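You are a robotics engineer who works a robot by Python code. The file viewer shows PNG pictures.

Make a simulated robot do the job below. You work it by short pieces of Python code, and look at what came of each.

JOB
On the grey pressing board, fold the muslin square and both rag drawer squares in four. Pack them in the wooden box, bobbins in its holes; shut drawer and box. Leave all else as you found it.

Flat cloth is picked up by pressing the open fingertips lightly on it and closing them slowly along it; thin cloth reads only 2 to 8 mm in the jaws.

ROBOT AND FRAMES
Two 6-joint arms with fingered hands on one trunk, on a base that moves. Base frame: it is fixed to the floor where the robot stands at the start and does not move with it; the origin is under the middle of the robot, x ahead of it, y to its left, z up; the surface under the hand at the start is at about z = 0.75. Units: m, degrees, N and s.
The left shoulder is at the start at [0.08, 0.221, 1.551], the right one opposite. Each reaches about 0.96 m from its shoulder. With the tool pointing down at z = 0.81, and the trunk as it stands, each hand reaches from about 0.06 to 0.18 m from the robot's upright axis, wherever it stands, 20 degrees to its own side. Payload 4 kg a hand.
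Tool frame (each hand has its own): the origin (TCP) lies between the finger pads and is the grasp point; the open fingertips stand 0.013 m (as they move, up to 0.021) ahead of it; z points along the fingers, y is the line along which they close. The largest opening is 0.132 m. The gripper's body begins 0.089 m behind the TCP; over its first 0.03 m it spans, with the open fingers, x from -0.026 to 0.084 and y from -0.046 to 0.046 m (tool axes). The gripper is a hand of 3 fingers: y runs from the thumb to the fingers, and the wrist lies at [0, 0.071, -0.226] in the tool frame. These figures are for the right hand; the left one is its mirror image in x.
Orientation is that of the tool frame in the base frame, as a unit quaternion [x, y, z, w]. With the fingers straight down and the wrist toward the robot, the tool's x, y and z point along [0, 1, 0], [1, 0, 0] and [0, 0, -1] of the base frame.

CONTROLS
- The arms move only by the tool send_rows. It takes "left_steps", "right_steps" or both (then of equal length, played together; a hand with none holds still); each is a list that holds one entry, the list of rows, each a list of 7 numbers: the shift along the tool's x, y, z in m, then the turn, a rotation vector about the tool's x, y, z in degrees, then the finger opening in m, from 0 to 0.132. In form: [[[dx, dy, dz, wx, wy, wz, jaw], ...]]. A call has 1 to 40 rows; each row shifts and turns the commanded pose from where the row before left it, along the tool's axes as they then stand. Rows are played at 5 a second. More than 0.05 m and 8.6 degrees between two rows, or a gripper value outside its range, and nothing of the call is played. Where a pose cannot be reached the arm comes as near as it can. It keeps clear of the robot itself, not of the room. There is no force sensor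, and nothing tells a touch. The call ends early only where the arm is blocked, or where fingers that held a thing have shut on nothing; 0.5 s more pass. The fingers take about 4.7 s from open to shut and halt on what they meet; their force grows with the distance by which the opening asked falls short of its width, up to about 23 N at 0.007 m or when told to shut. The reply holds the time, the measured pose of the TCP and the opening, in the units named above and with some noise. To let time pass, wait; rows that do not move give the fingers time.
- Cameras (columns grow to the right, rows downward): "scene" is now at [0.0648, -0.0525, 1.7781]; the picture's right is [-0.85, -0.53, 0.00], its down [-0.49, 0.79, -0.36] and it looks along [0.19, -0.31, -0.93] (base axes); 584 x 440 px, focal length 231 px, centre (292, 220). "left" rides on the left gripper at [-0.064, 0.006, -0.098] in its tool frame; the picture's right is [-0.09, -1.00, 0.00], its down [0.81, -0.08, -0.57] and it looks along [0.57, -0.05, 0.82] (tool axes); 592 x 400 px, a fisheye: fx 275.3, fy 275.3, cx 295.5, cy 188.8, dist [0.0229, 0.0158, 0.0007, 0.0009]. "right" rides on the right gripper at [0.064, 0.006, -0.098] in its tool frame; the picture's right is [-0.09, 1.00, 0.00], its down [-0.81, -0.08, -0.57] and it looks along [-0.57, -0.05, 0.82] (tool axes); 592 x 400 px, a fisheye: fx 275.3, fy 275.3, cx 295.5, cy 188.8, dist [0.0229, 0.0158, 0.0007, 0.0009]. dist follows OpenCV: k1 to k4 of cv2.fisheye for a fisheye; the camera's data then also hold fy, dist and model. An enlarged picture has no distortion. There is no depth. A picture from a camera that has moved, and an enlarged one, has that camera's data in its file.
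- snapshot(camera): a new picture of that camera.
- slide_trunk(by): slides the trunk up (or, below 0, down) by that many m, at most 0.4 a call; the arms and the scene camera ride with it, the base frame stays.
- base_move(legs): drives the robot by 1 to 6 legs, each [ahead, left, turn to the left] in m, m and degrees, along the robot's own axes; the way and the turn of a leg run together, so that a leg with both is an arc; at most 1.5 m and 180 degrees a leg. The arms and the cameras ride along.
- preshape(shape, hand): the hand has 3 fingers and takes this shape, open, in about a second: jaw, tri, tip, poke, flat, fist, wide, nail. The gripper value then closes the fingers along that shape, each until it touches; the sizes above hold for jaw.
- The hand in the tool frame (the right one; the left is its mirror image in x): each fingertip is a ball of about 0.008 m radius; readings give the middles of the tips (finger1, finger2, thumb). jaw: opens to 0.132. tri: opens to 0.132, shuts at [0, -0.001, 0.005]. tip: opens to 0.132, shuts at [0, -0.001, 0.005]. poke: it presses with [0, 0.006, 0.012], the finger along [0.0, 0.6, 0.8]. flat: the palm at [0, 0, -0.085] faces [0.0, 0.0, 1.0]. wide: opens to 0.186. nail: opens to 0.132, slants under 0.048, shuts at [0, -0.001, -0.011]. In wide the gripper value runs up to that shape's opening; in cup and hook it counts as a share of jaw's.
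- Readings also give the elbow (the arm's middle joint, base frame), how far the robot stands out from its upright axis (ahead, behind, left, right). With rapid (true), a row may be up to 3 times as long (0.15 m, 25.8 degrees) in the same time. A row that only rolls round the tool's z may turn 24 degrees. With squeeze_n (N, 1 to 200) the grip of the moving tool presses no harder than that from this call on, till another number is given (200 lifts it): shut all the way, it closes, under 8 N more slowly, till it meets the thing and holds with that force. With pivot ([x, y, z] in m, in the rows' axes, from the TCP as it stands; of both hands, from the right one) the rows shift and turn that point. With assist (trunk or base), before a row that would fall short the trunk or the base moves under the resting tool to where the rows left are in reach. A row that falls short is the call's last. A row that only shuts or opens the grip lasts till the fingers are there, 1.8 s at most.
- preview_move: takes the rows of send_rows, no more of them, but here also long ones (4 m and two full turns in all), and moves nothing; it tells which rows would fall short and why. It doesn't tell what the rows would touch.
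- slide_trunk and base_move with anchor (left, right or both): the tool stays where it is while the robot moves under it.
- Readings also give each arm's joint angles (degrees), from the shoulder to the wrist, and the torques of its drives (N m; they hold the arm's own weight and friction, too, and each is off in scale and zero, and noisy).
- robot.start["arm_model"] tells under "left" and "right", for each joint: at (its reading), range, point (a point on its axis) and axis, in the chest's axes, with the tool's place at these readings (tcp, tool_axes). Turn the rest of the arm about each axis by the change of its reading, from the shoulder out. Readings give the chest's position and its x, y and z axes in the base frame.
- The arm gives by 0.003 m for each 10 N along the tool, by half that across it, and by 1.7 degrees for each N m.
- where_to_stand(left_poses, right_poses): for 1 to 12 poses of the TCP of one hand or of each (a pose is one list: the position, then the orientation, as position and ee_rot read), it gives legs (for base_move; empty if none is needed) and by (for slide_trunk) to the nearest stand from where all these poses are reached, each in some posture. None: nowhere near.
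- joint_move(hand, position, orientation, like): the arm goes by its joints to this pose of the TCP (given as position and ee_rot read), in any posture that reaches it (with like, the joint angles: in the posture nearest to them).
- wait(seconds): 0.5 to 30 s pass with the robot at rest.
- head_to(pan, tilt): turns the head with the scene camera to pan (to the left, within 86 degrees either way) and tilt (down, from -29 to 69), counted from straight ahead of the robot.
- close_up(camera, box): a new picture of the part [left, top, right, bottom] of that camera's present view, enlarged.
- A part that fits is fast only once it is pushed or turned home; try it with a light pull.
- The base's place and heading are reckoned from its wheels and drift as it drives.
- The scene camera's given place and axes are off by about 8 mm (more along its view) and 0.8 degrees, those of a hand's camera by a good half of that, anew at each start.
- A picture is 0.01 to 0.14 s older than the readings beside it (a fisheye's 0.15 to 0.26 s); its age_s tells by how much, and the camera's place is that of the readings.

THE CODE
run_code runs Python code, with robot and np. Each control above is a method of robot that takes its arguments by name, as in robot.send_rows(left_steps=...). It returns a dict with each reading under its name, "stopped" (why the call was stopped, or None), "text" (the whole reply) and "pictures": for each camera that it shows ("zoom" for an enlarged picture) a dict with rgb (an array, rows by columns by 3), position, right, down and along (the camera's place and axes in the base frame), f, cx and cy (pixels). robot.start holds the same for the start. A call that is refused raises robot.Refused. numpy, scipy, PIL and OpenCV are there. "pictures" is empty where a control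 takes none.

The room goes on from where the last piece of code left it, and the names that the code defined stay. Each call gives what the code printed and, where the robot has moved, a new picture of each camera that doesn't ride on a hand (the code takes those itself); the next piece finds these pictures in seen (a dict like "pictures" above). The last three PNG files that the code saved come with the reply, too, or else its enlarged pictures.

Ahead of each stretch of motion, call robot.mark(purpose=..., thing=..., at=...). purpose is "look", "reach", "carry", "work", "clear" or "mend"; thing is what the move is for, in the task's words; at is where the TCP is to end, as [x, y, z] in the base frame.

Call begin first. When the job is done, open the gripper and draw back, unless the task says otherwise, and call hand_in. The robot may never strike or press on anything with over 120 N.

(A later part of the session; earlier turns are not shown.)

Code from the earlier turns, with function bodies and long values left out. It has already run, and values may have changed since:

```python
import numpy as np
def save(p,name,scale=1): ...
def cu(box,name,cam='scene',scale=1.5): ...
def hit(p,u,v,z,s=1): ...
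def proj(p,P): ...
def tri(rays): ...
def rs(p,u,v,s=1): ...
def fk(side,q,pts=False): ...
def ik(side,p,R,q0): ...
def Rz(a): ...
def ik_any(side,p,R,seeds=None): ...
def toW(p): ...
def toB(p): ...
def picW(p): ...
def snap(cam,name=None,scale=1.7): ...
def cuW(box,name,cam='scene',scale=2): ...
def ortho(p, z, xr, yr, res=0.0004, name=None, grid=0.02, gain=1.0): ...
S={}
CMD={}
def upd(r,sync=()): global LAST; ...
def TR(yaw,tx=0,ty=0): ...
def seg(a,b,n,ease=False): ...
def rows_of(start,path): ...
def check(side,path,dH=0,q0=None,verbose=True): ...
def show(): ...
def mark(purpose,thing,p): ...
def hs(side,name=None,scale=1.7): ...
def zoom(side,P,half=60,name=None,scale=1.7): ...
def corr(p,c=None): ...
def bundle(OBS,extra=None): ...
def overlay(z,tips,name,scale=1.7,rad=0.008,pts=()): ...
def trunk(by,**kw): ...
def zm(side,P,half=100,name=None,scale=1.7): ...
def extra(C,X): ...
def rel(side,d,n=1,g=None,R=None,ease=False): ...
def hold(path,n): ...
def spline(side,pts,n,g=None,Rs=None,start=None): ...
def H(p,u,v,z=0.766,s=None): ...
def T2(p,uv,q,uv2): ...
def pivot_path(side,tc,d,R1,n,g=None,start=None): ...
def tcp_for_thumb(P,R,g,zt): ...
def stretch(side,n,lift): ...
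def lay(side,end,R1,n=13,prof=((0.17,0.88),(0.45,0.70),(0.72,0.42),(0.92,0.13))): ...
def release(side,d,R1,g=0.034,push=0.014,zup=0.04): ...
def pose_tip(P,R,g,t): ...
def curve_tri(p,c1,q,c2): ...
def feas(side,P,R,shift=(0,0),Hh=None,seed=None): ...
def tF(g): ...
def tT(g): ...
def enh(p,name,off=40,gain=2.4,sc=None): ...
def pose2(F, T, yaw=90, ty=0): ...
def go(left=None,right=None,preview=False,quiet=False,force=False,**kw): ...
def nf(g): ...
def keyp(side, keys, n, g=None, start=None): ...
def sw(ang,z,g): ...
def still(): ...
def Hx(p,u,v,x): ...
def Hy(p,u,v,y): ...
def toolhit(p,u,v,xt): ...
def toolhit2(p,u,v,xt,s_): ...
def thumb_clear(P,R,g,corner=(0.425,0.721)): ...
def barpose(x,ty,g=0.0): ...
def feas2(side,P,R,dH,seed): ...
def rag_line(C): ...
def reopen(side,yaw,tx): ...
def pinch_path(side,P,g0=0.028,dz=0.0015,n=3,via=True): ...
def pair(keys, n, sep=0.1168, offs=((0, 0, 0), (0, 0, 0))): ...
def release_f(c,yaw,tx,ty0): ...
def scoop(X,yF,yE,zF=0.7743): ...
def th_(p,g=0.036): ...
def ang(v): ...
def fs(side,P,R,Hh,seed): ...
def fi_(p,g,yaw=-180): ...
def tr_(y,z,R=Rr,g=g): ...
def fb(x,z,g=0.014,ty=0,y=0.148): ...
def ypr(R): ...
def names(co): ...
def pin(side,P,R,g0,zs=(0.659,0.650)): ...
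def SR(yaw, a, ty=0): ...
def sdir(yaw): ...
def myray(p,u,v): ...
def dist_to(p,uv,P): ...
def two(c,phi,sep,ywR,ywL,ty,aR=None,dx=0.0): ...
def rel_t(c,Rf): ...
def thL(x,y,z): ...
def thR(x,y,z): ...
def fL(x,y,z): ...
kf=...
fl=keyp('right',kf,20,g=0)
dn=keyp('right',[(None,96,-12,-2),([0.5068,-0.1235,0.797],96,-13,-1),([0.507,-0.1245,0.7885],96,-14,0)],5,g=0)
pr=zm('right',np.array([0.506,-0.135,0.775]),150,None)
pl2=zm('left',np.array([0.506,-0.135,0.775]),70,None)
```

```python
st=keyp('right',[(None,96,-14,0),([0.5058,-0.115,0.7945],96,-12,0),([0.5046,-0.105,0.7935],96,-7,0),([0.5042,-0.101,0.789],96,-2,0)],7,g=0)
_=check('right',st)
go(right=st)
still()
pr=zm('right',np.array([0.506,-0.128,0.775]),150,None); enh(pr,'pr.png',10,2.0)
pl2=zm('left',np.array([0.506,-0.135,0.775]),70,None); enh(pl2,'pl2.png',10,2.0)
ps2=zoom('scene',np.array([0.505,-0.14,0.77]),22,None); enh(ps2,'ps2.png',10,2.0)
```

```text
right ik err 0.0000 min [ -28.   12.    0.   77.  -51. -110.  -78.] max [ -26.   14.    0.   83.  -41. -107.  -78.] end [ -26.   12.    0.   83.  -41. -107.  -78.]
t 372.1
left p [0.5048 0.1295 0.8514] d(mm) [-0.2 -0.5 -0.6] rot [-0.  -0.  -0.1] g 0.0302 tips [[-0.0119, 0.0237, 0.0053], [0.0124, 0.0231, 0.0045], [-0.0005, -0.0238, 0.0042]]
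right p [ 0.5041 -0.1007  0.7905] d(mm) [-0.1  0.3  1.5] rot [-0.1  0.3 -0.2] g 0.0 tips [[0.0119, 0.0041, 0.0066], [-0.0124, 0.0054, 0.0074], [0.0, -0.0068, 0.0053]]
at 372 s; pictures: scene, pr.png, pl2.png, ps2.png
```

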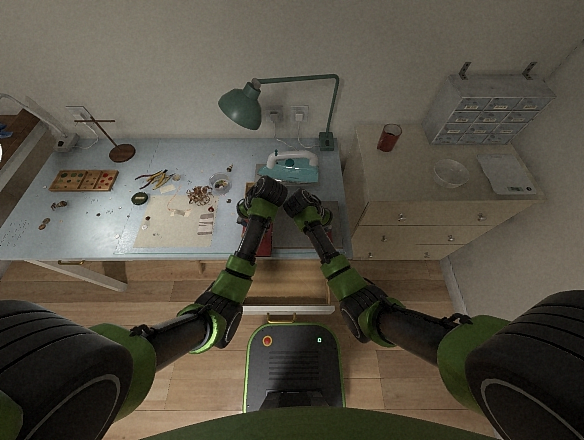

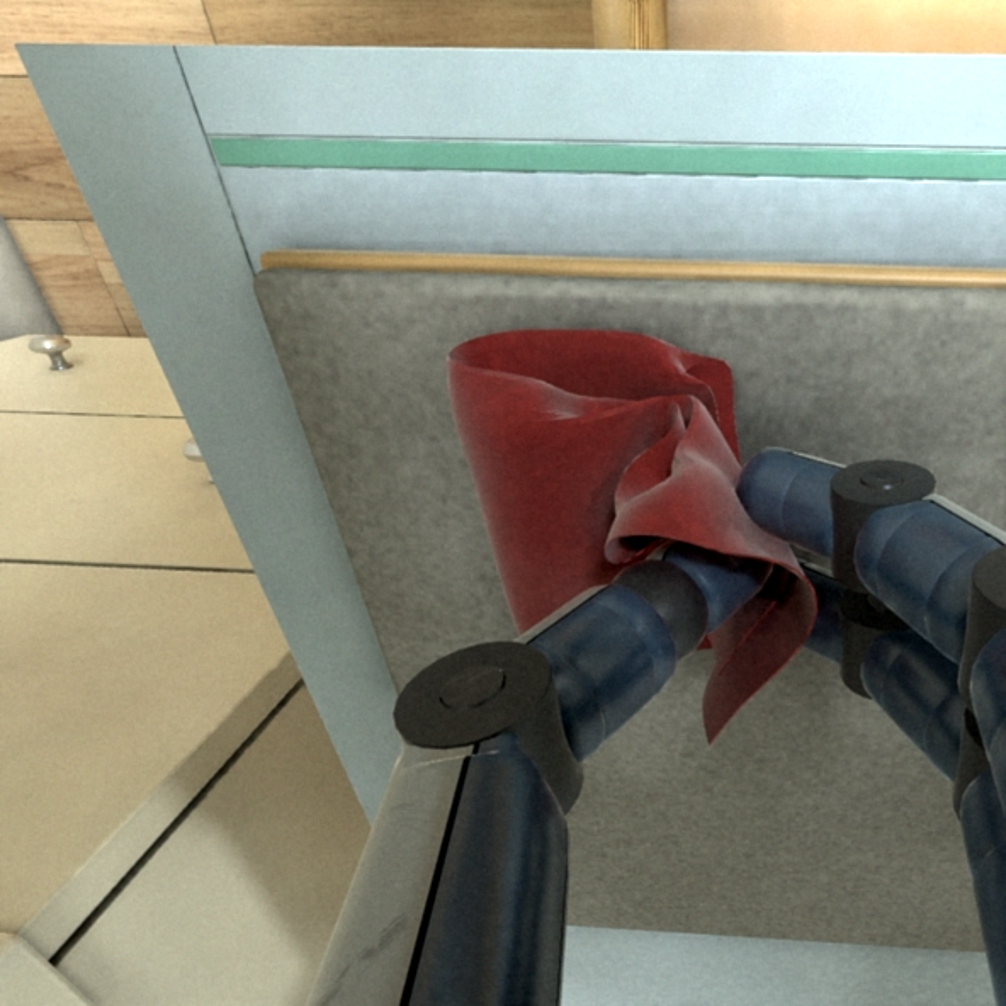

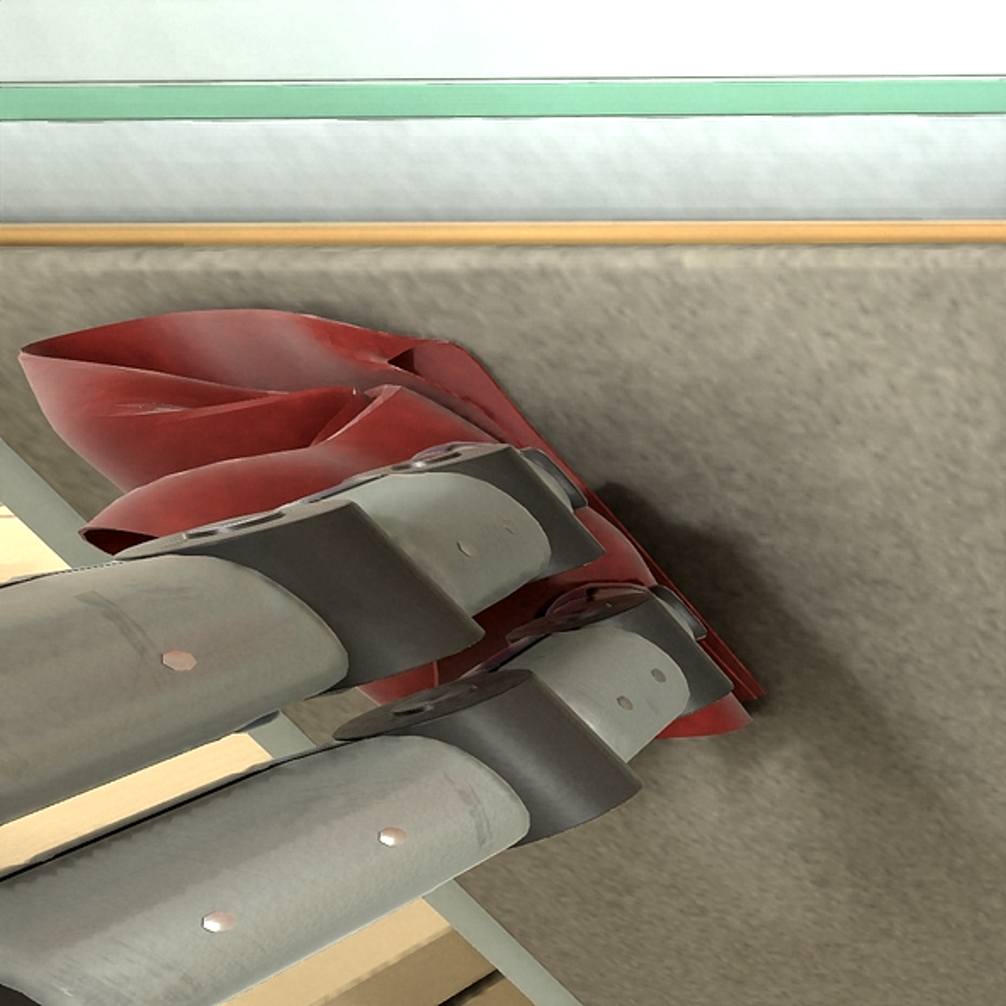

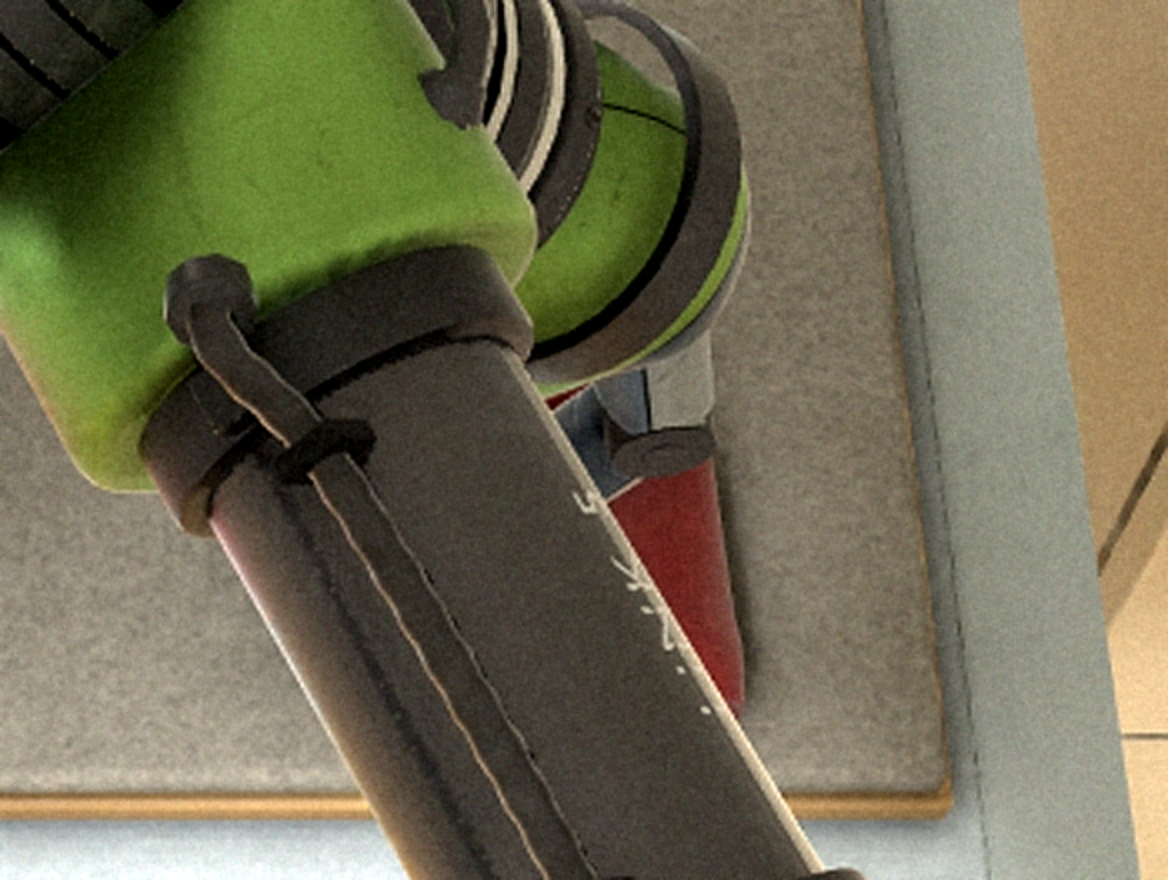

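```python
print('fold near',T2(pr,(452,355),pl2,(21,351)))
print('kink',T2(pr,(692,398),pl2,(390,385)))
print('spine tip',T2(pr,(607,550),pl2,(82,533)))
print('left near corner',T2(pr,(728,364),pl2,(452,343)),'far',H(pl2,765,695,0.7655).round(4))
print('kink far',H(pl2,750,722,0.771).round(4))
print('fold',[H(pr,u,v,0.771).round(4).tolist() for u,v in [(449,380),(480,510),(517,637)]])
```

```text
fold near (array([ 0.4696, -0.1531,  0.7802]), 1.6)
kink (array([ 0.4774, -0.1136,  0.7735]), 0.7)
spine tip (array([ 0.4885, -0.1232,  0.8078]), 0.1)
left near corner (array([ 0.4729, -0.1074,  0.7674]), 0.6) far [ 0.5364 -0.1022  0.7655]
kink far [ 0.5391 -0.1018  0.771 ]
fold [[0.4749, -0.1587, 0.771], [0.5015, -0.1585, 0.771], [0.5345, -0.1567, 0.771]]
at 372 s; pictures: none, as the robot has not moved
```

```python
tb0=S['right']['p']+S['right']['R']@np.array(S['right']['tips'][2]); print(tb0)
tt=np.array([0,-0.0068,0.0053]); ax=np.array([np.sin(np.radians(6)),-np.cos(np.radians(6)),0])
def thp(d,z,tx): 
    R_=TR(96,tx,0); P_=np.r_[tb0[:2],0]+ax*d+[0,0,z-0.0014]
    return [P_-R_@tt,R_,0.0]
pb=[thp(0.000,0.7835,3),thp(0.001,0.7808,8),thp(0.002,0.7792,11),thp(0.005,0.779,11),thp(0.009,0.779,11),thp(0.013,0.779,11),thp(0.017,0.779,11)]
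for p_ in pb: print(p_[0].round(4))
go(right=pb)
still()
pr=zm('right',np.array([0.506,-0.138,0.775]),150,None); enh(pr,'pr.png',10,2.0)
pl2=zm('left',np.array([0.506,-0.135,0.775]),70,None); enh(pl2,'pl2.png',10,2.0)
```

```text
[ 0.5047 -0.1077  0.7855]
[ 0.504  -0.1012  0.7877]
[ 0.5041 -0.1027  0.7856]
[ 0.5042 -0.104   0.7843]
[ 0.5046 -0.107   0.7841]
[ 0.505  -0.111   0.7841]
[ 0.5054 -0.115   0.7841]
[ 0.5058 -0.1189  0.7841]
t 373.9
left p [0.5049 0.1294 0.8514] d(mm) [-0.1 -0.6 -0.6] rot [-0.  -0.  -0.1] g 0.0302 tips [[-0.0119, 0.0237, 0.0053], [0.0124, 0.0231, 0.0045], [-0.0005, -0.0238, 0.0042]]
right p [ 0.5059 -0.1185  0.7858] d(mm) [0.1 0.4 1.7] rot [ 0.1  0.1 -0.2] g 0.0 tips [[0.0119, 0.0041, 0.0066], [-0.0124, 0.0054, 0.0074], [0.0, -0.0068, 0.0053]]
at 374 s; pictures: scene, pr.png, pl2.png
```

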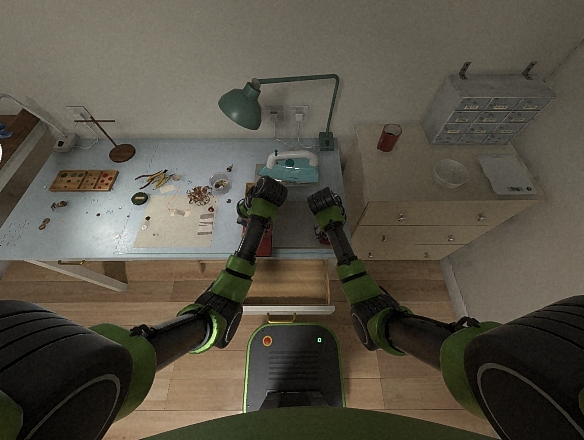

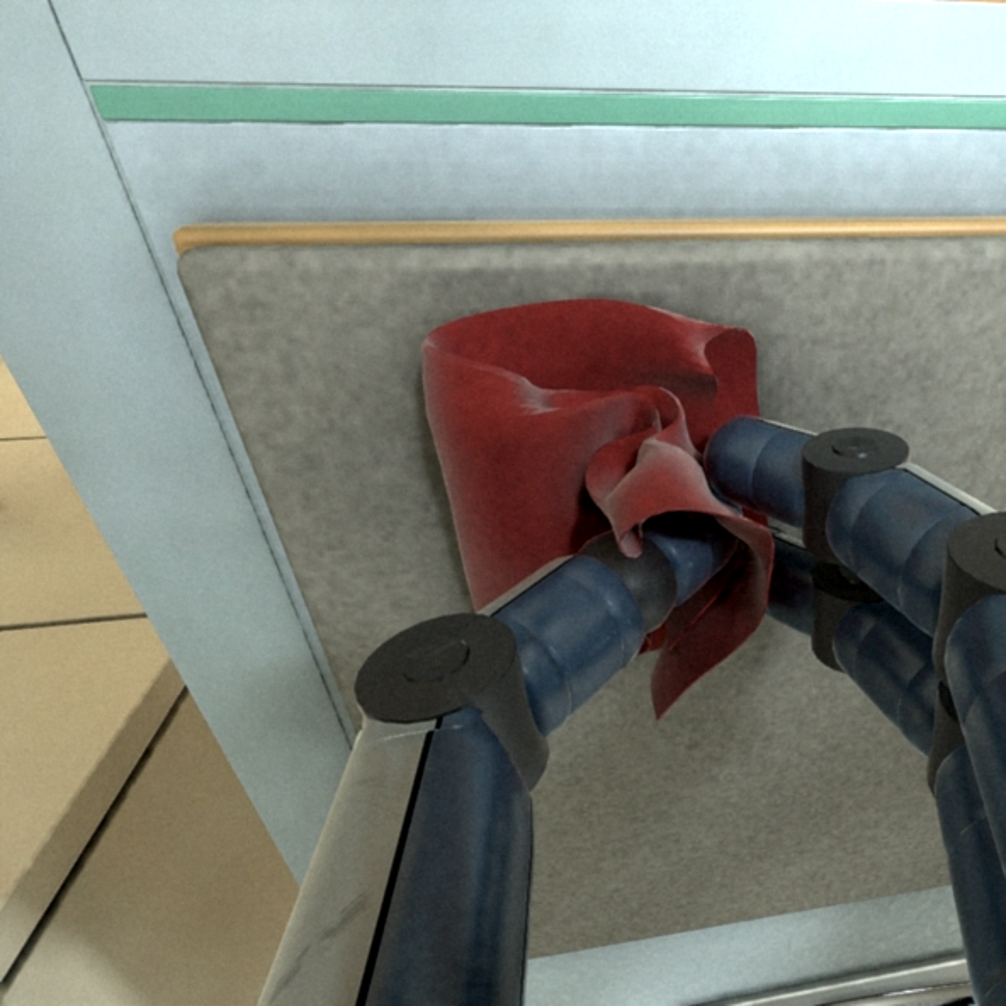

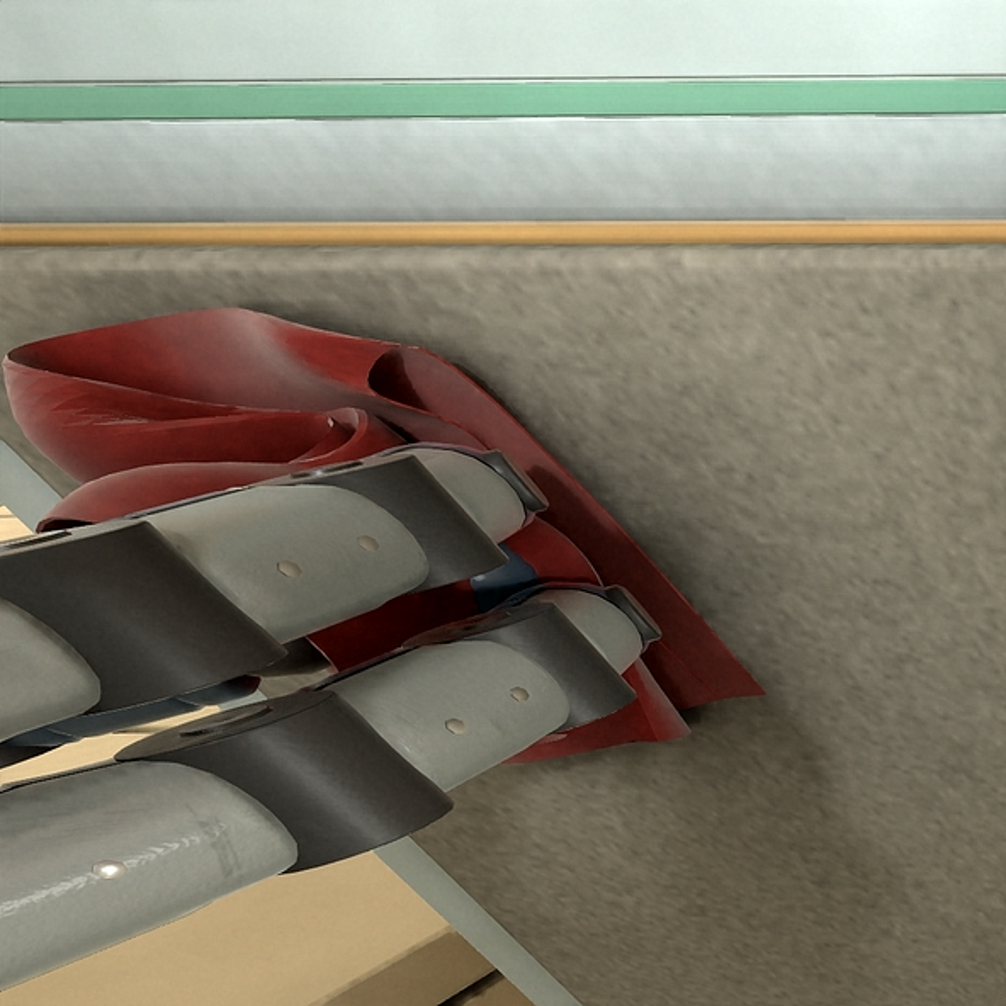

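```python
pl3=zm('left',np.array([0.515,-0.115,0.768]),45,None); enh(pl3,'pl3.png',8,4.0)
pr3=zm('right',np.array([0.485,-0.122,0.77]),60,None); enh(pr3,'pr3.png',10,3.0)
print('fold near',T2(pr,(424,346),pl2,(4,360)))
print('kink',T2(pr,(668,391),pl2,(358,410)))
print('fold',[H(pr,u,v,0.772).round(4).tolist() for u,v in [(425,390),(450,500),(472,610)]])
print('L4',H(pl2,765,693,0.7655).round(4),H(pr,755,340,0.767).round(4),'L3',H(pr,716,385,0.768).round(4))
```

```text
fold near (array([ 0.4718, -0.1639,  0.7761]), 1.3)
kink (array([ 0.4821, -0.1265,  0.7703]), 0.3)
fold [[0.4785, -0.1659, 0.772], [0.4984, -0.166, 0.772], [0.5229, -0.1667, 0.772]]
L4 [ 0.5359 -0.102   0.7655] [ 0.4748 -0.1105  0.767 ] L3 [ 0.4821 -0.1175  0.768 ]
at 374 s; pictures: pl3.png, pr3.png
```

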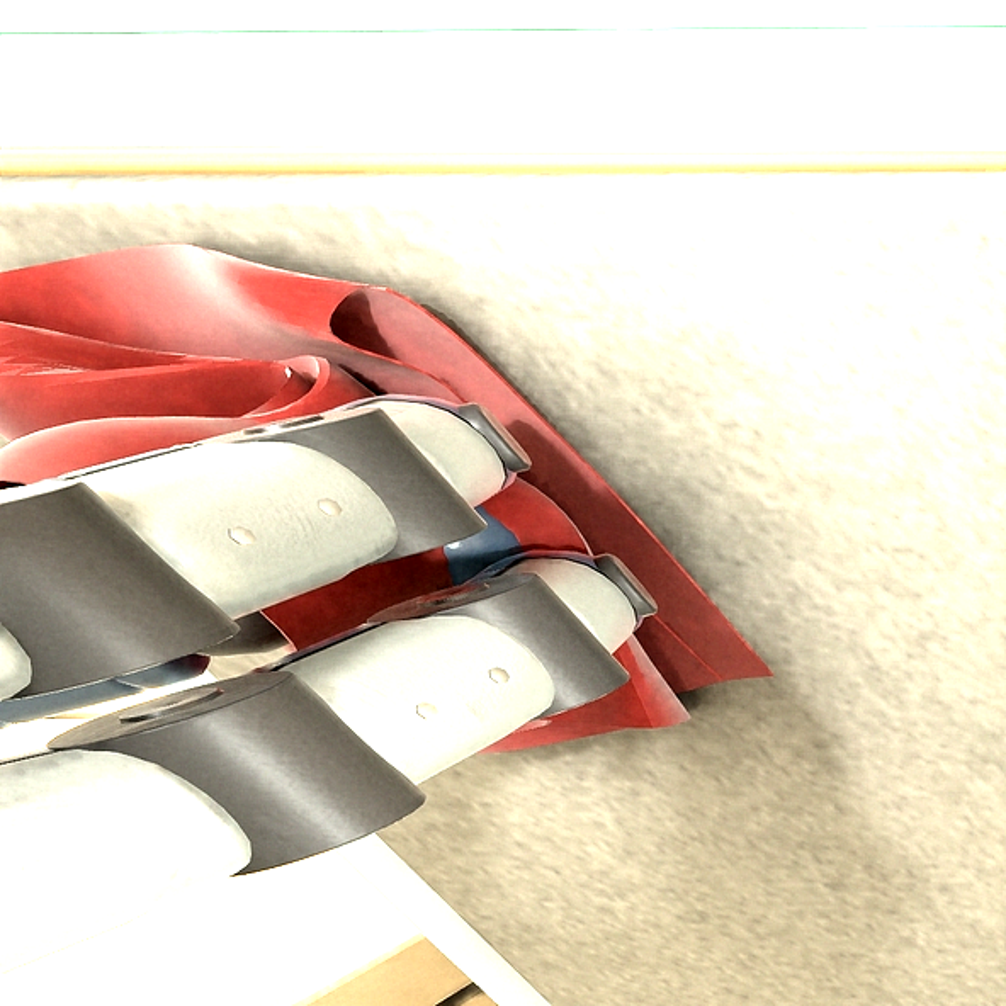

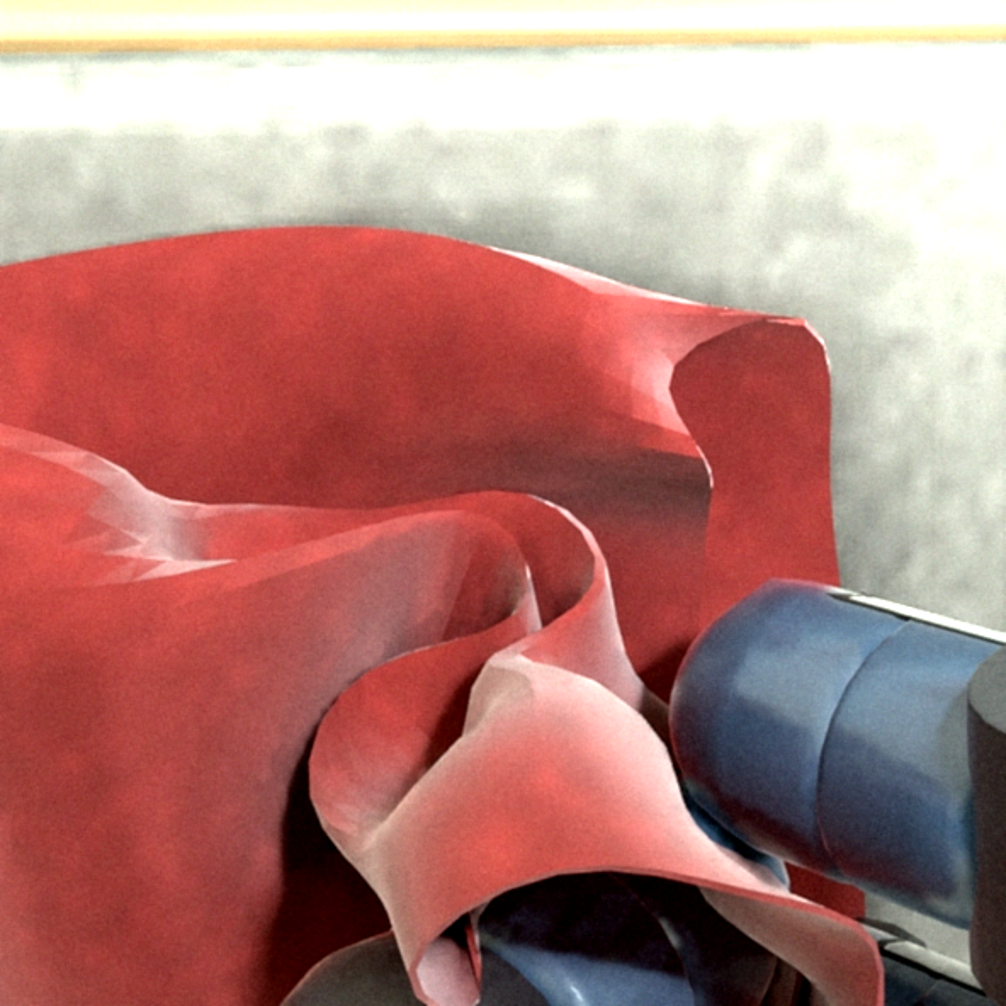

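```python
pb=[thp(0.019,0.7803,10),thp(0.023,0.7806,8),thp(0.027,0.7806,6),thp(0.031,0.7806,4)]
go(right=pb)
still()
pr=zm('right',np.array([0.506,-0.145,0.775]),150,None); enh(pr,'pr.png',10,2.0)
pl2=zm('left',np.array([0.506,-0.140,0.775]),70,None); enh(pl2,'pl2.png',10,2.4)
```

```text
t 375.1
left p [0.5049 0.1295 0.8514] d(mm) [-0.1 -0.5 -0.6] rot [-0.  -0.  -0.1] g 0.0302 tips [[-0.0119, 0.0237, 0.0053], [0.0124, 0.0231, 0.0045], [-0.0005, -0.0238, 0.0042]]
right p [ 0.507  -0.1321  0.787 ] d(mm) [-0.2 -0.   2. ] rot [ 0.   0.3 -0.3] g 0.0 tips [[0.0119, 0.0041, 0.0066], [-0.0124, 0.0054, 0.0074], [0.0, -0.0068, 0.0053]]
at 375 s; pictures: scene, pr.png, pl2.png
```

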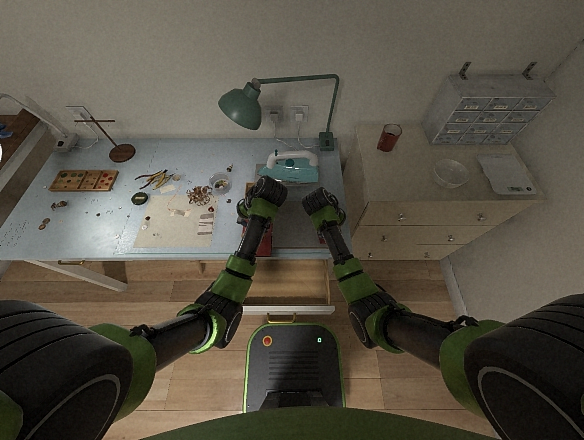

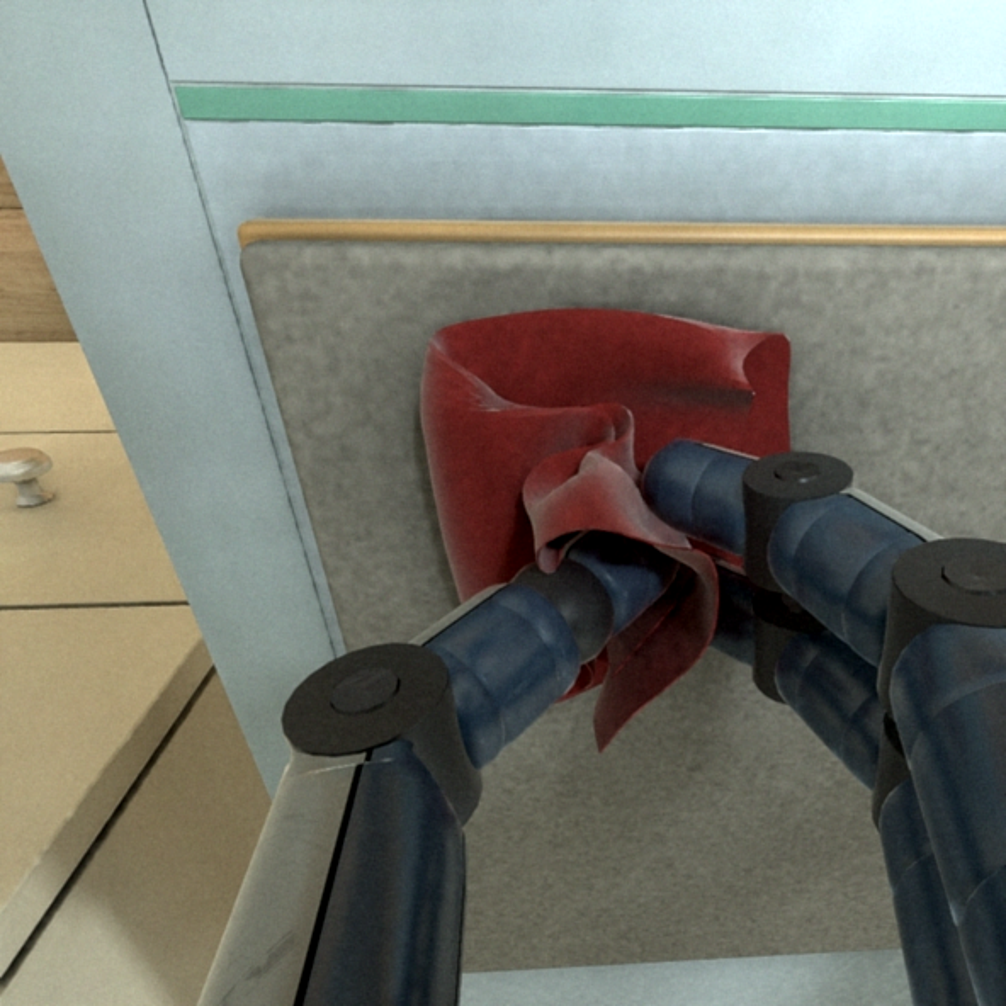

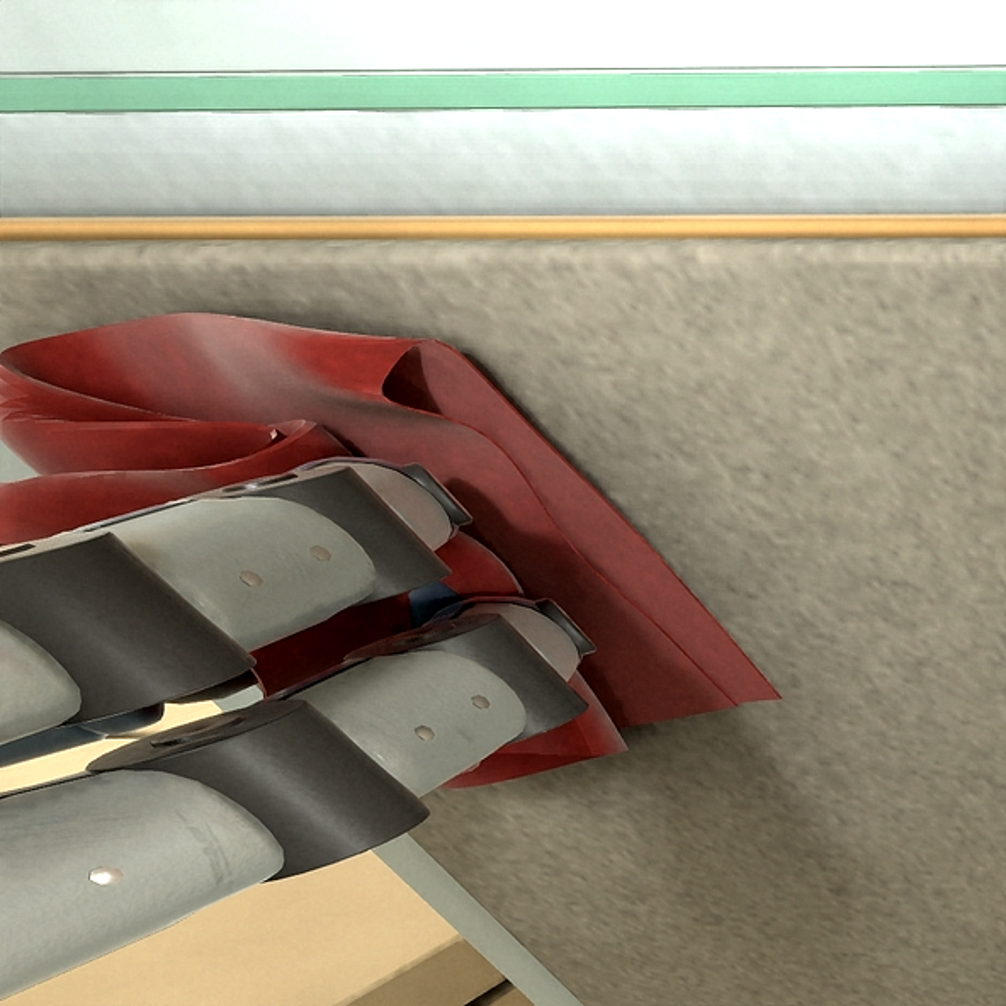

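```python
Tb=CMD['right'][0]+CMD['right'][1]@tt
rl=[list(pose_tip(Tb+[0,0.0003*i,0.0004*i],TR(96,4+0.7*i,0),g_,tT(g_))) for i,g_ in enumerate((0.012,0.019,0.026,0.033,0.040,0.047,0.052))]
for p_ in rl: print(p_[0].round(4),(p_[0]+p_[1]@tF(p_[2])).round(4))
mark('clear','red rag square',rl[-1][0])
go(right=rl,squeeze_n=200)
still()
pr=zm('right',np.array([0.506,-0.135,0.775]),150,None); enh(pr,'pr.png',10,2.0)
pl2=zm('left',np.array([0.506,-0.135,0.775]),70,None); enh(pl2,'pl2.png',10,2.4)
```

```text
[ 0.5064 -0.1239  0.7842] [ 0.5049 -0.1096  0.7802]
[ 0.506  -0.1202  0.7851] [ 0.5042 -0.1024  0.7815]
[ 0.5057 -0.1165  0.786 ] [ 0.5035 -0.0952  0.783 ]
[ 0.5053 -0.1128  0.7871] [ 0.5028 -0.088   0.7847]
[ 0.5049 -0.1091  0.7882] [ 0.502  -0.0809  0.7865]
[ 0.5046 -0.1055  0.7894] [ 0.5013 -0.0738  0.7885]
[ 0.5043 -0.1028  0.7905] [ 0.5008 -0.0686  0.7904]
t 377.0
left p [0.5048 0.1295 0.8514] d(mm) [-0.2 -0.5 -0.6] rot [-0.  -0.  -0.1] g 0.0302 tips [[-0.0119, 0.0237, 0.0053], [0.0124, 0.0231, 0.0045], [-0.0005, -0.0238, 0.0042]]
right p [ 0.5043 -0.103   0.7915] d(mm) [-0.1 -0.2  1. ] rot [-0.1  0.3 -0.2] g 0.0521 tips [[0.012, 0.0331, 0.0056], [-0.0118, 0.0338, 0.0052], [-0.0008, -0.0349, 0.0044]]
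at 377 s; pictures: scene, pr.png, pl2.png
```

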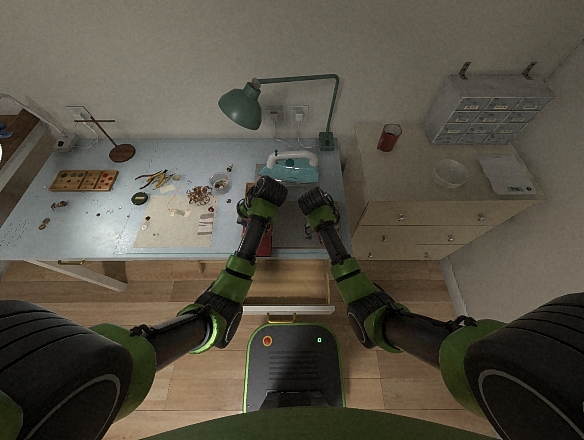

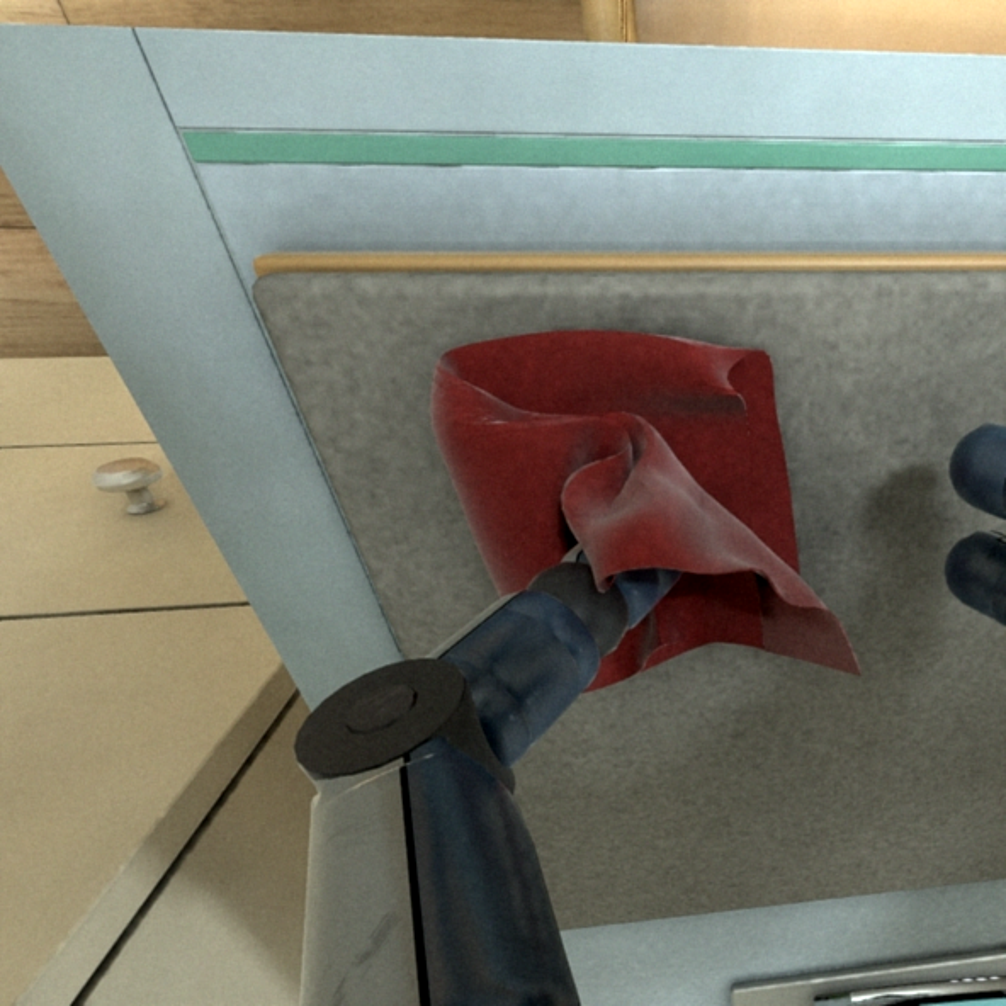

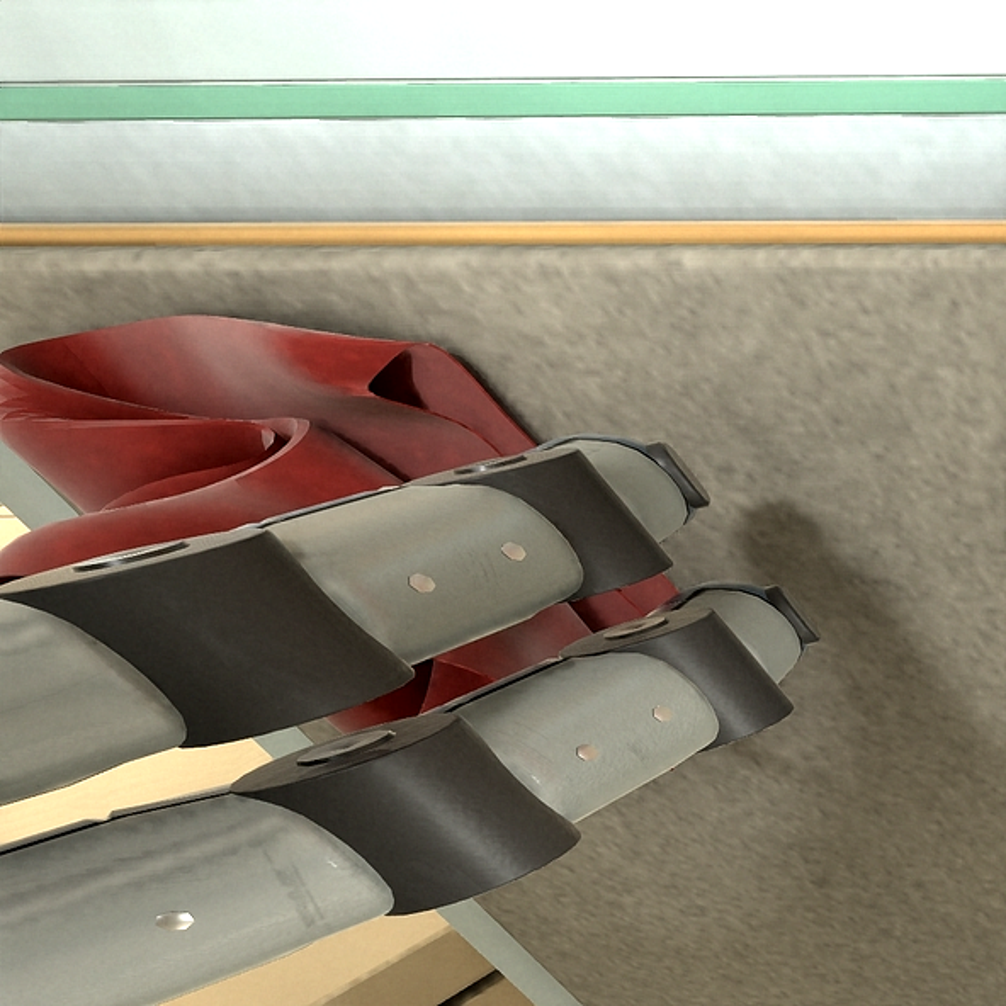

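```python
gq=0.052; Rq=TR(96,9,0)
def thq(x,y,z): return list(pose_tip(np.array([x,y,z-0.0012]),Rq,gq,tT(gq)))
sw_=[thq(*p_) for p_ in [(0.505,-0.138,0.789),(0.500,-0.137,0.795),(0.496,-0.132,0.797),(0.4935,-0.125,0.7955),(0.492,-0.118,0.791),(0.4915,-0.114,0.786)]]
mark('work','red rag square',sw_[-1][0])
go(right=sw_)
still()
pr=zm('right',np.array([0.503,-0.13,0.775]),150,None); enh(pr,'pr.png',10,2.0)
pl2=zm('left',np.array([0.506,-0.135,0.775]),70,None); enh(pl2,'pl2.png',10,2.4)
```

```text
t 378.6
left p [0.5049 0.1296 0.8514] d(mm) [-0.1 -0.4 -0.6] rot [-0.  -0.  -0.1] g 0.0302 tips [[-0.0119, 0.0237, 0.0053], [0.0124, 0.0231, 0.0045], [-0.0005, -0.0238, 0.0042]]
right p [ 0.4875 -0.0809  0.7957] d(mm) [-0.3 -0.7  1.5] rot [-0.1  0.4 -0.2] g 0.0521 tips [[0.012, 0.0331, 0.0056], [-0.0118, 0.0338, 0.0052], [-0.0008, -0.0349, 0.0044]]
at 379 s; pictures: scene, pr.png, pl2.png
```

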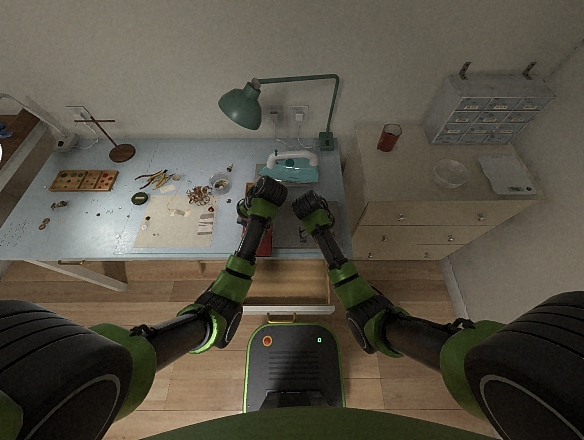

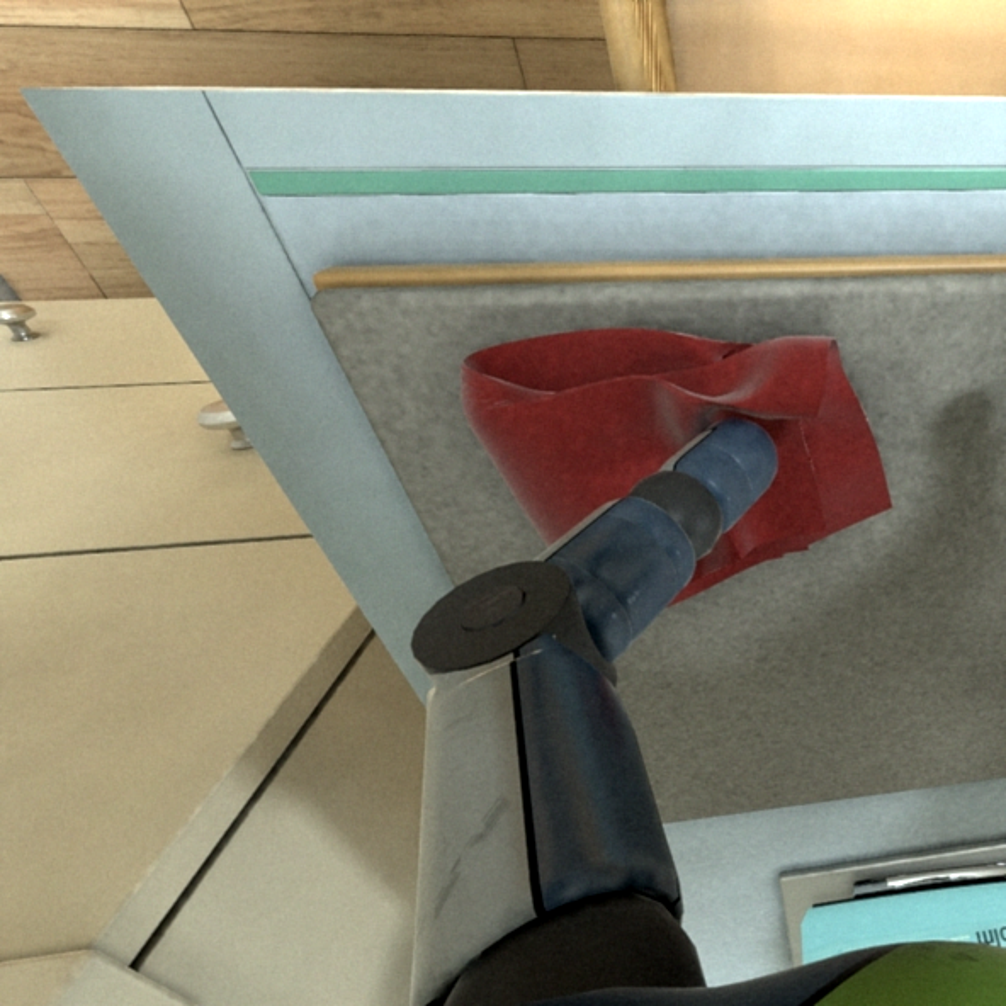

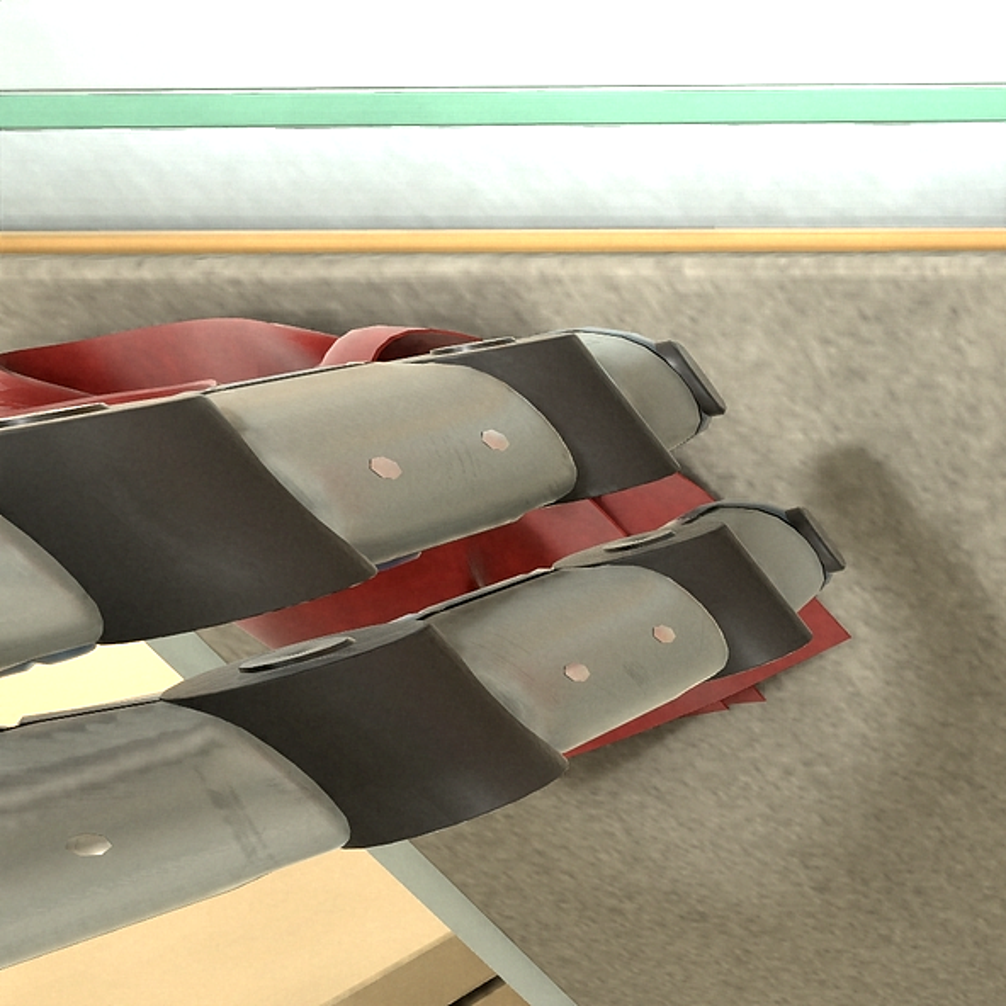

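```python
pr3=zm('right',np.array([0.505,-0.105,0.77]),75,None); enh(pr3,'pr3.png',10,2.8)
print('L2 corner',T2(pr,(891,507),pl2,(851,637)),'L4',T2(pr,(812,548),pl2,(766,699)))
print('L1?',H(pr,825,535,0.771).round(4),'L1 near',H(pr,803,418,0.773).round(4),'spine end',H(pr,835,340,0.775).round(4))
print('fold',[H(pr,u,v,0.772).round(4).tolist() for u,v in [(463,375),(490,455),(545,540)]])
```

```text
L2 corner (array([ 0.5218, -0.0769,  0.7652]), 1.7) L4 (array([ 0.5336, -0.0994,  0.7658]), 2.0)
L1? [ 0.5227 -0.0954  0.771 ] L1 near [ 0.4864 -0.099   0.773 ] spine end [ 0.4676 -0.0912  0.775 ]
fold [[0.4721, -0.1666, 0.772], [0.491, -0.1679, 0.772], [0.5156, -0.1636, 0.772]]
at 379 s; pictures: pr3.png
```

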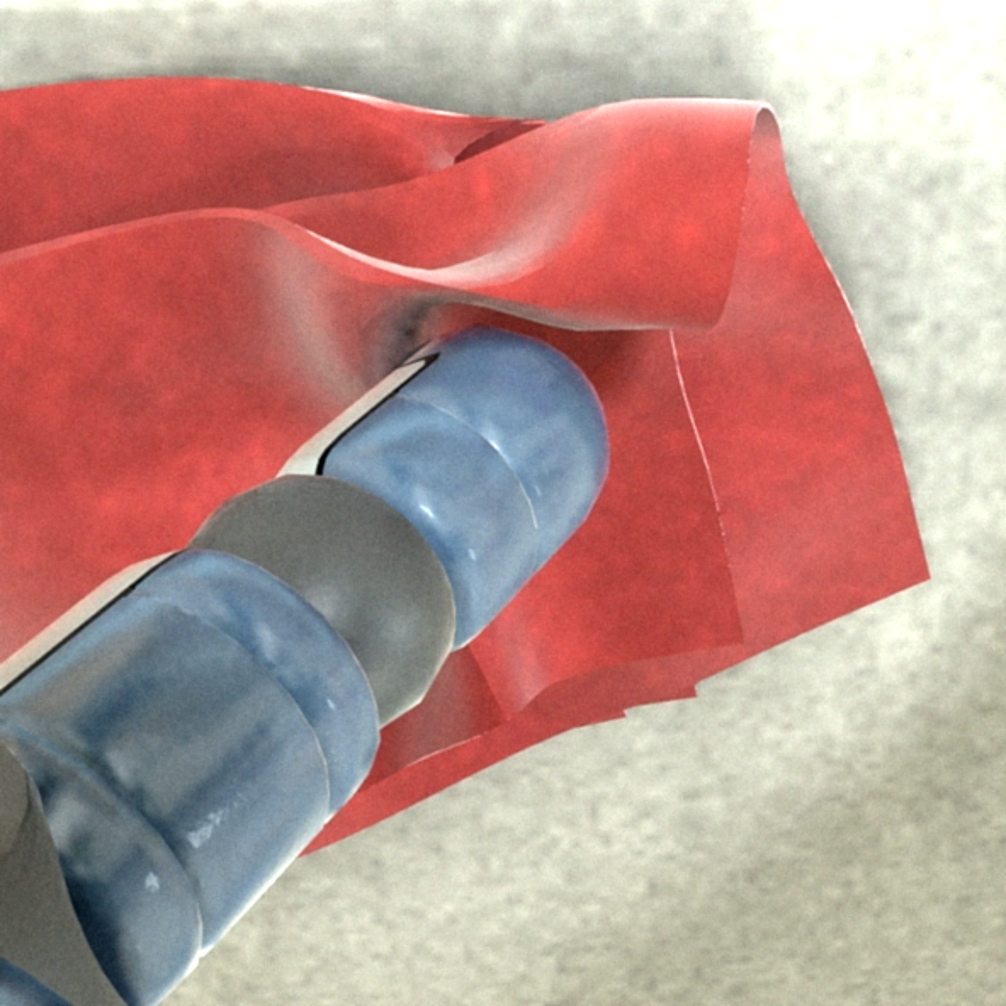

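```python
print([H(pr3,u,v,0.766).round(4).tolist() for u,v in [(930,578),(900,450),(860,330)]],[H(pr3,u,v,0.769).round(4).tolist() for u,v in [(743,643),(718,510),(672,335)]])
sw_=[thq(*p_) for p_ in [(0.493,-0.112,0.792),(0.499,-0.100,0.794),(0.505,-0.089,0.788),(0.506,-0.0865,0.781),(0.506,-0.0865,0.7754),(0.5075,-0.089,0.7754),(0.510,-0.093,0.7754),(0.5125,-0.097,0.7757),(0.5148,-0.1005,0.776),(0.5148,-0.1005,0.776)]]
go(right=sw_)
still()
pr=zm('right',np.array([0.507,-0.125,0.772]),150,None); enh(pr,'pr.png',10,2.2)
```

```text
[[0.5193, -0.0764, 0.766], [0.5042, -0.0795, 0.766], [0.4915, -0.0832, 0.766]] [[0.5229, -0.0951, 0.769], [0.5073, -0.0967, 0.769], [0.4892, -0.0996, 0.769]]
t 380.8
left p [0.5048 0.1297 0.8514] d(mm) [-0.2 -0.3 -0.6] rot [-0.  -0.  -0.1] g 0.0302 tips [[-0.0119, 0.0237, 0.0053], [0.0124, 0.0231, 0.0045], [-0.0005, -0.0238, 0.0042]]
right p [ 0.5102 -0.0668  0.786 ] d(mm) [-0.9 -0.   1.8] rot [-0.1  0.4 -0.2] g 0.0515 tips [[0.012, 0.0331, 0.0056], [-0.0118, 0.0338, 0.0052], [-0.0001, -0.034, 0.0042]]
at 381 s; pictures: scene, pr.png
```

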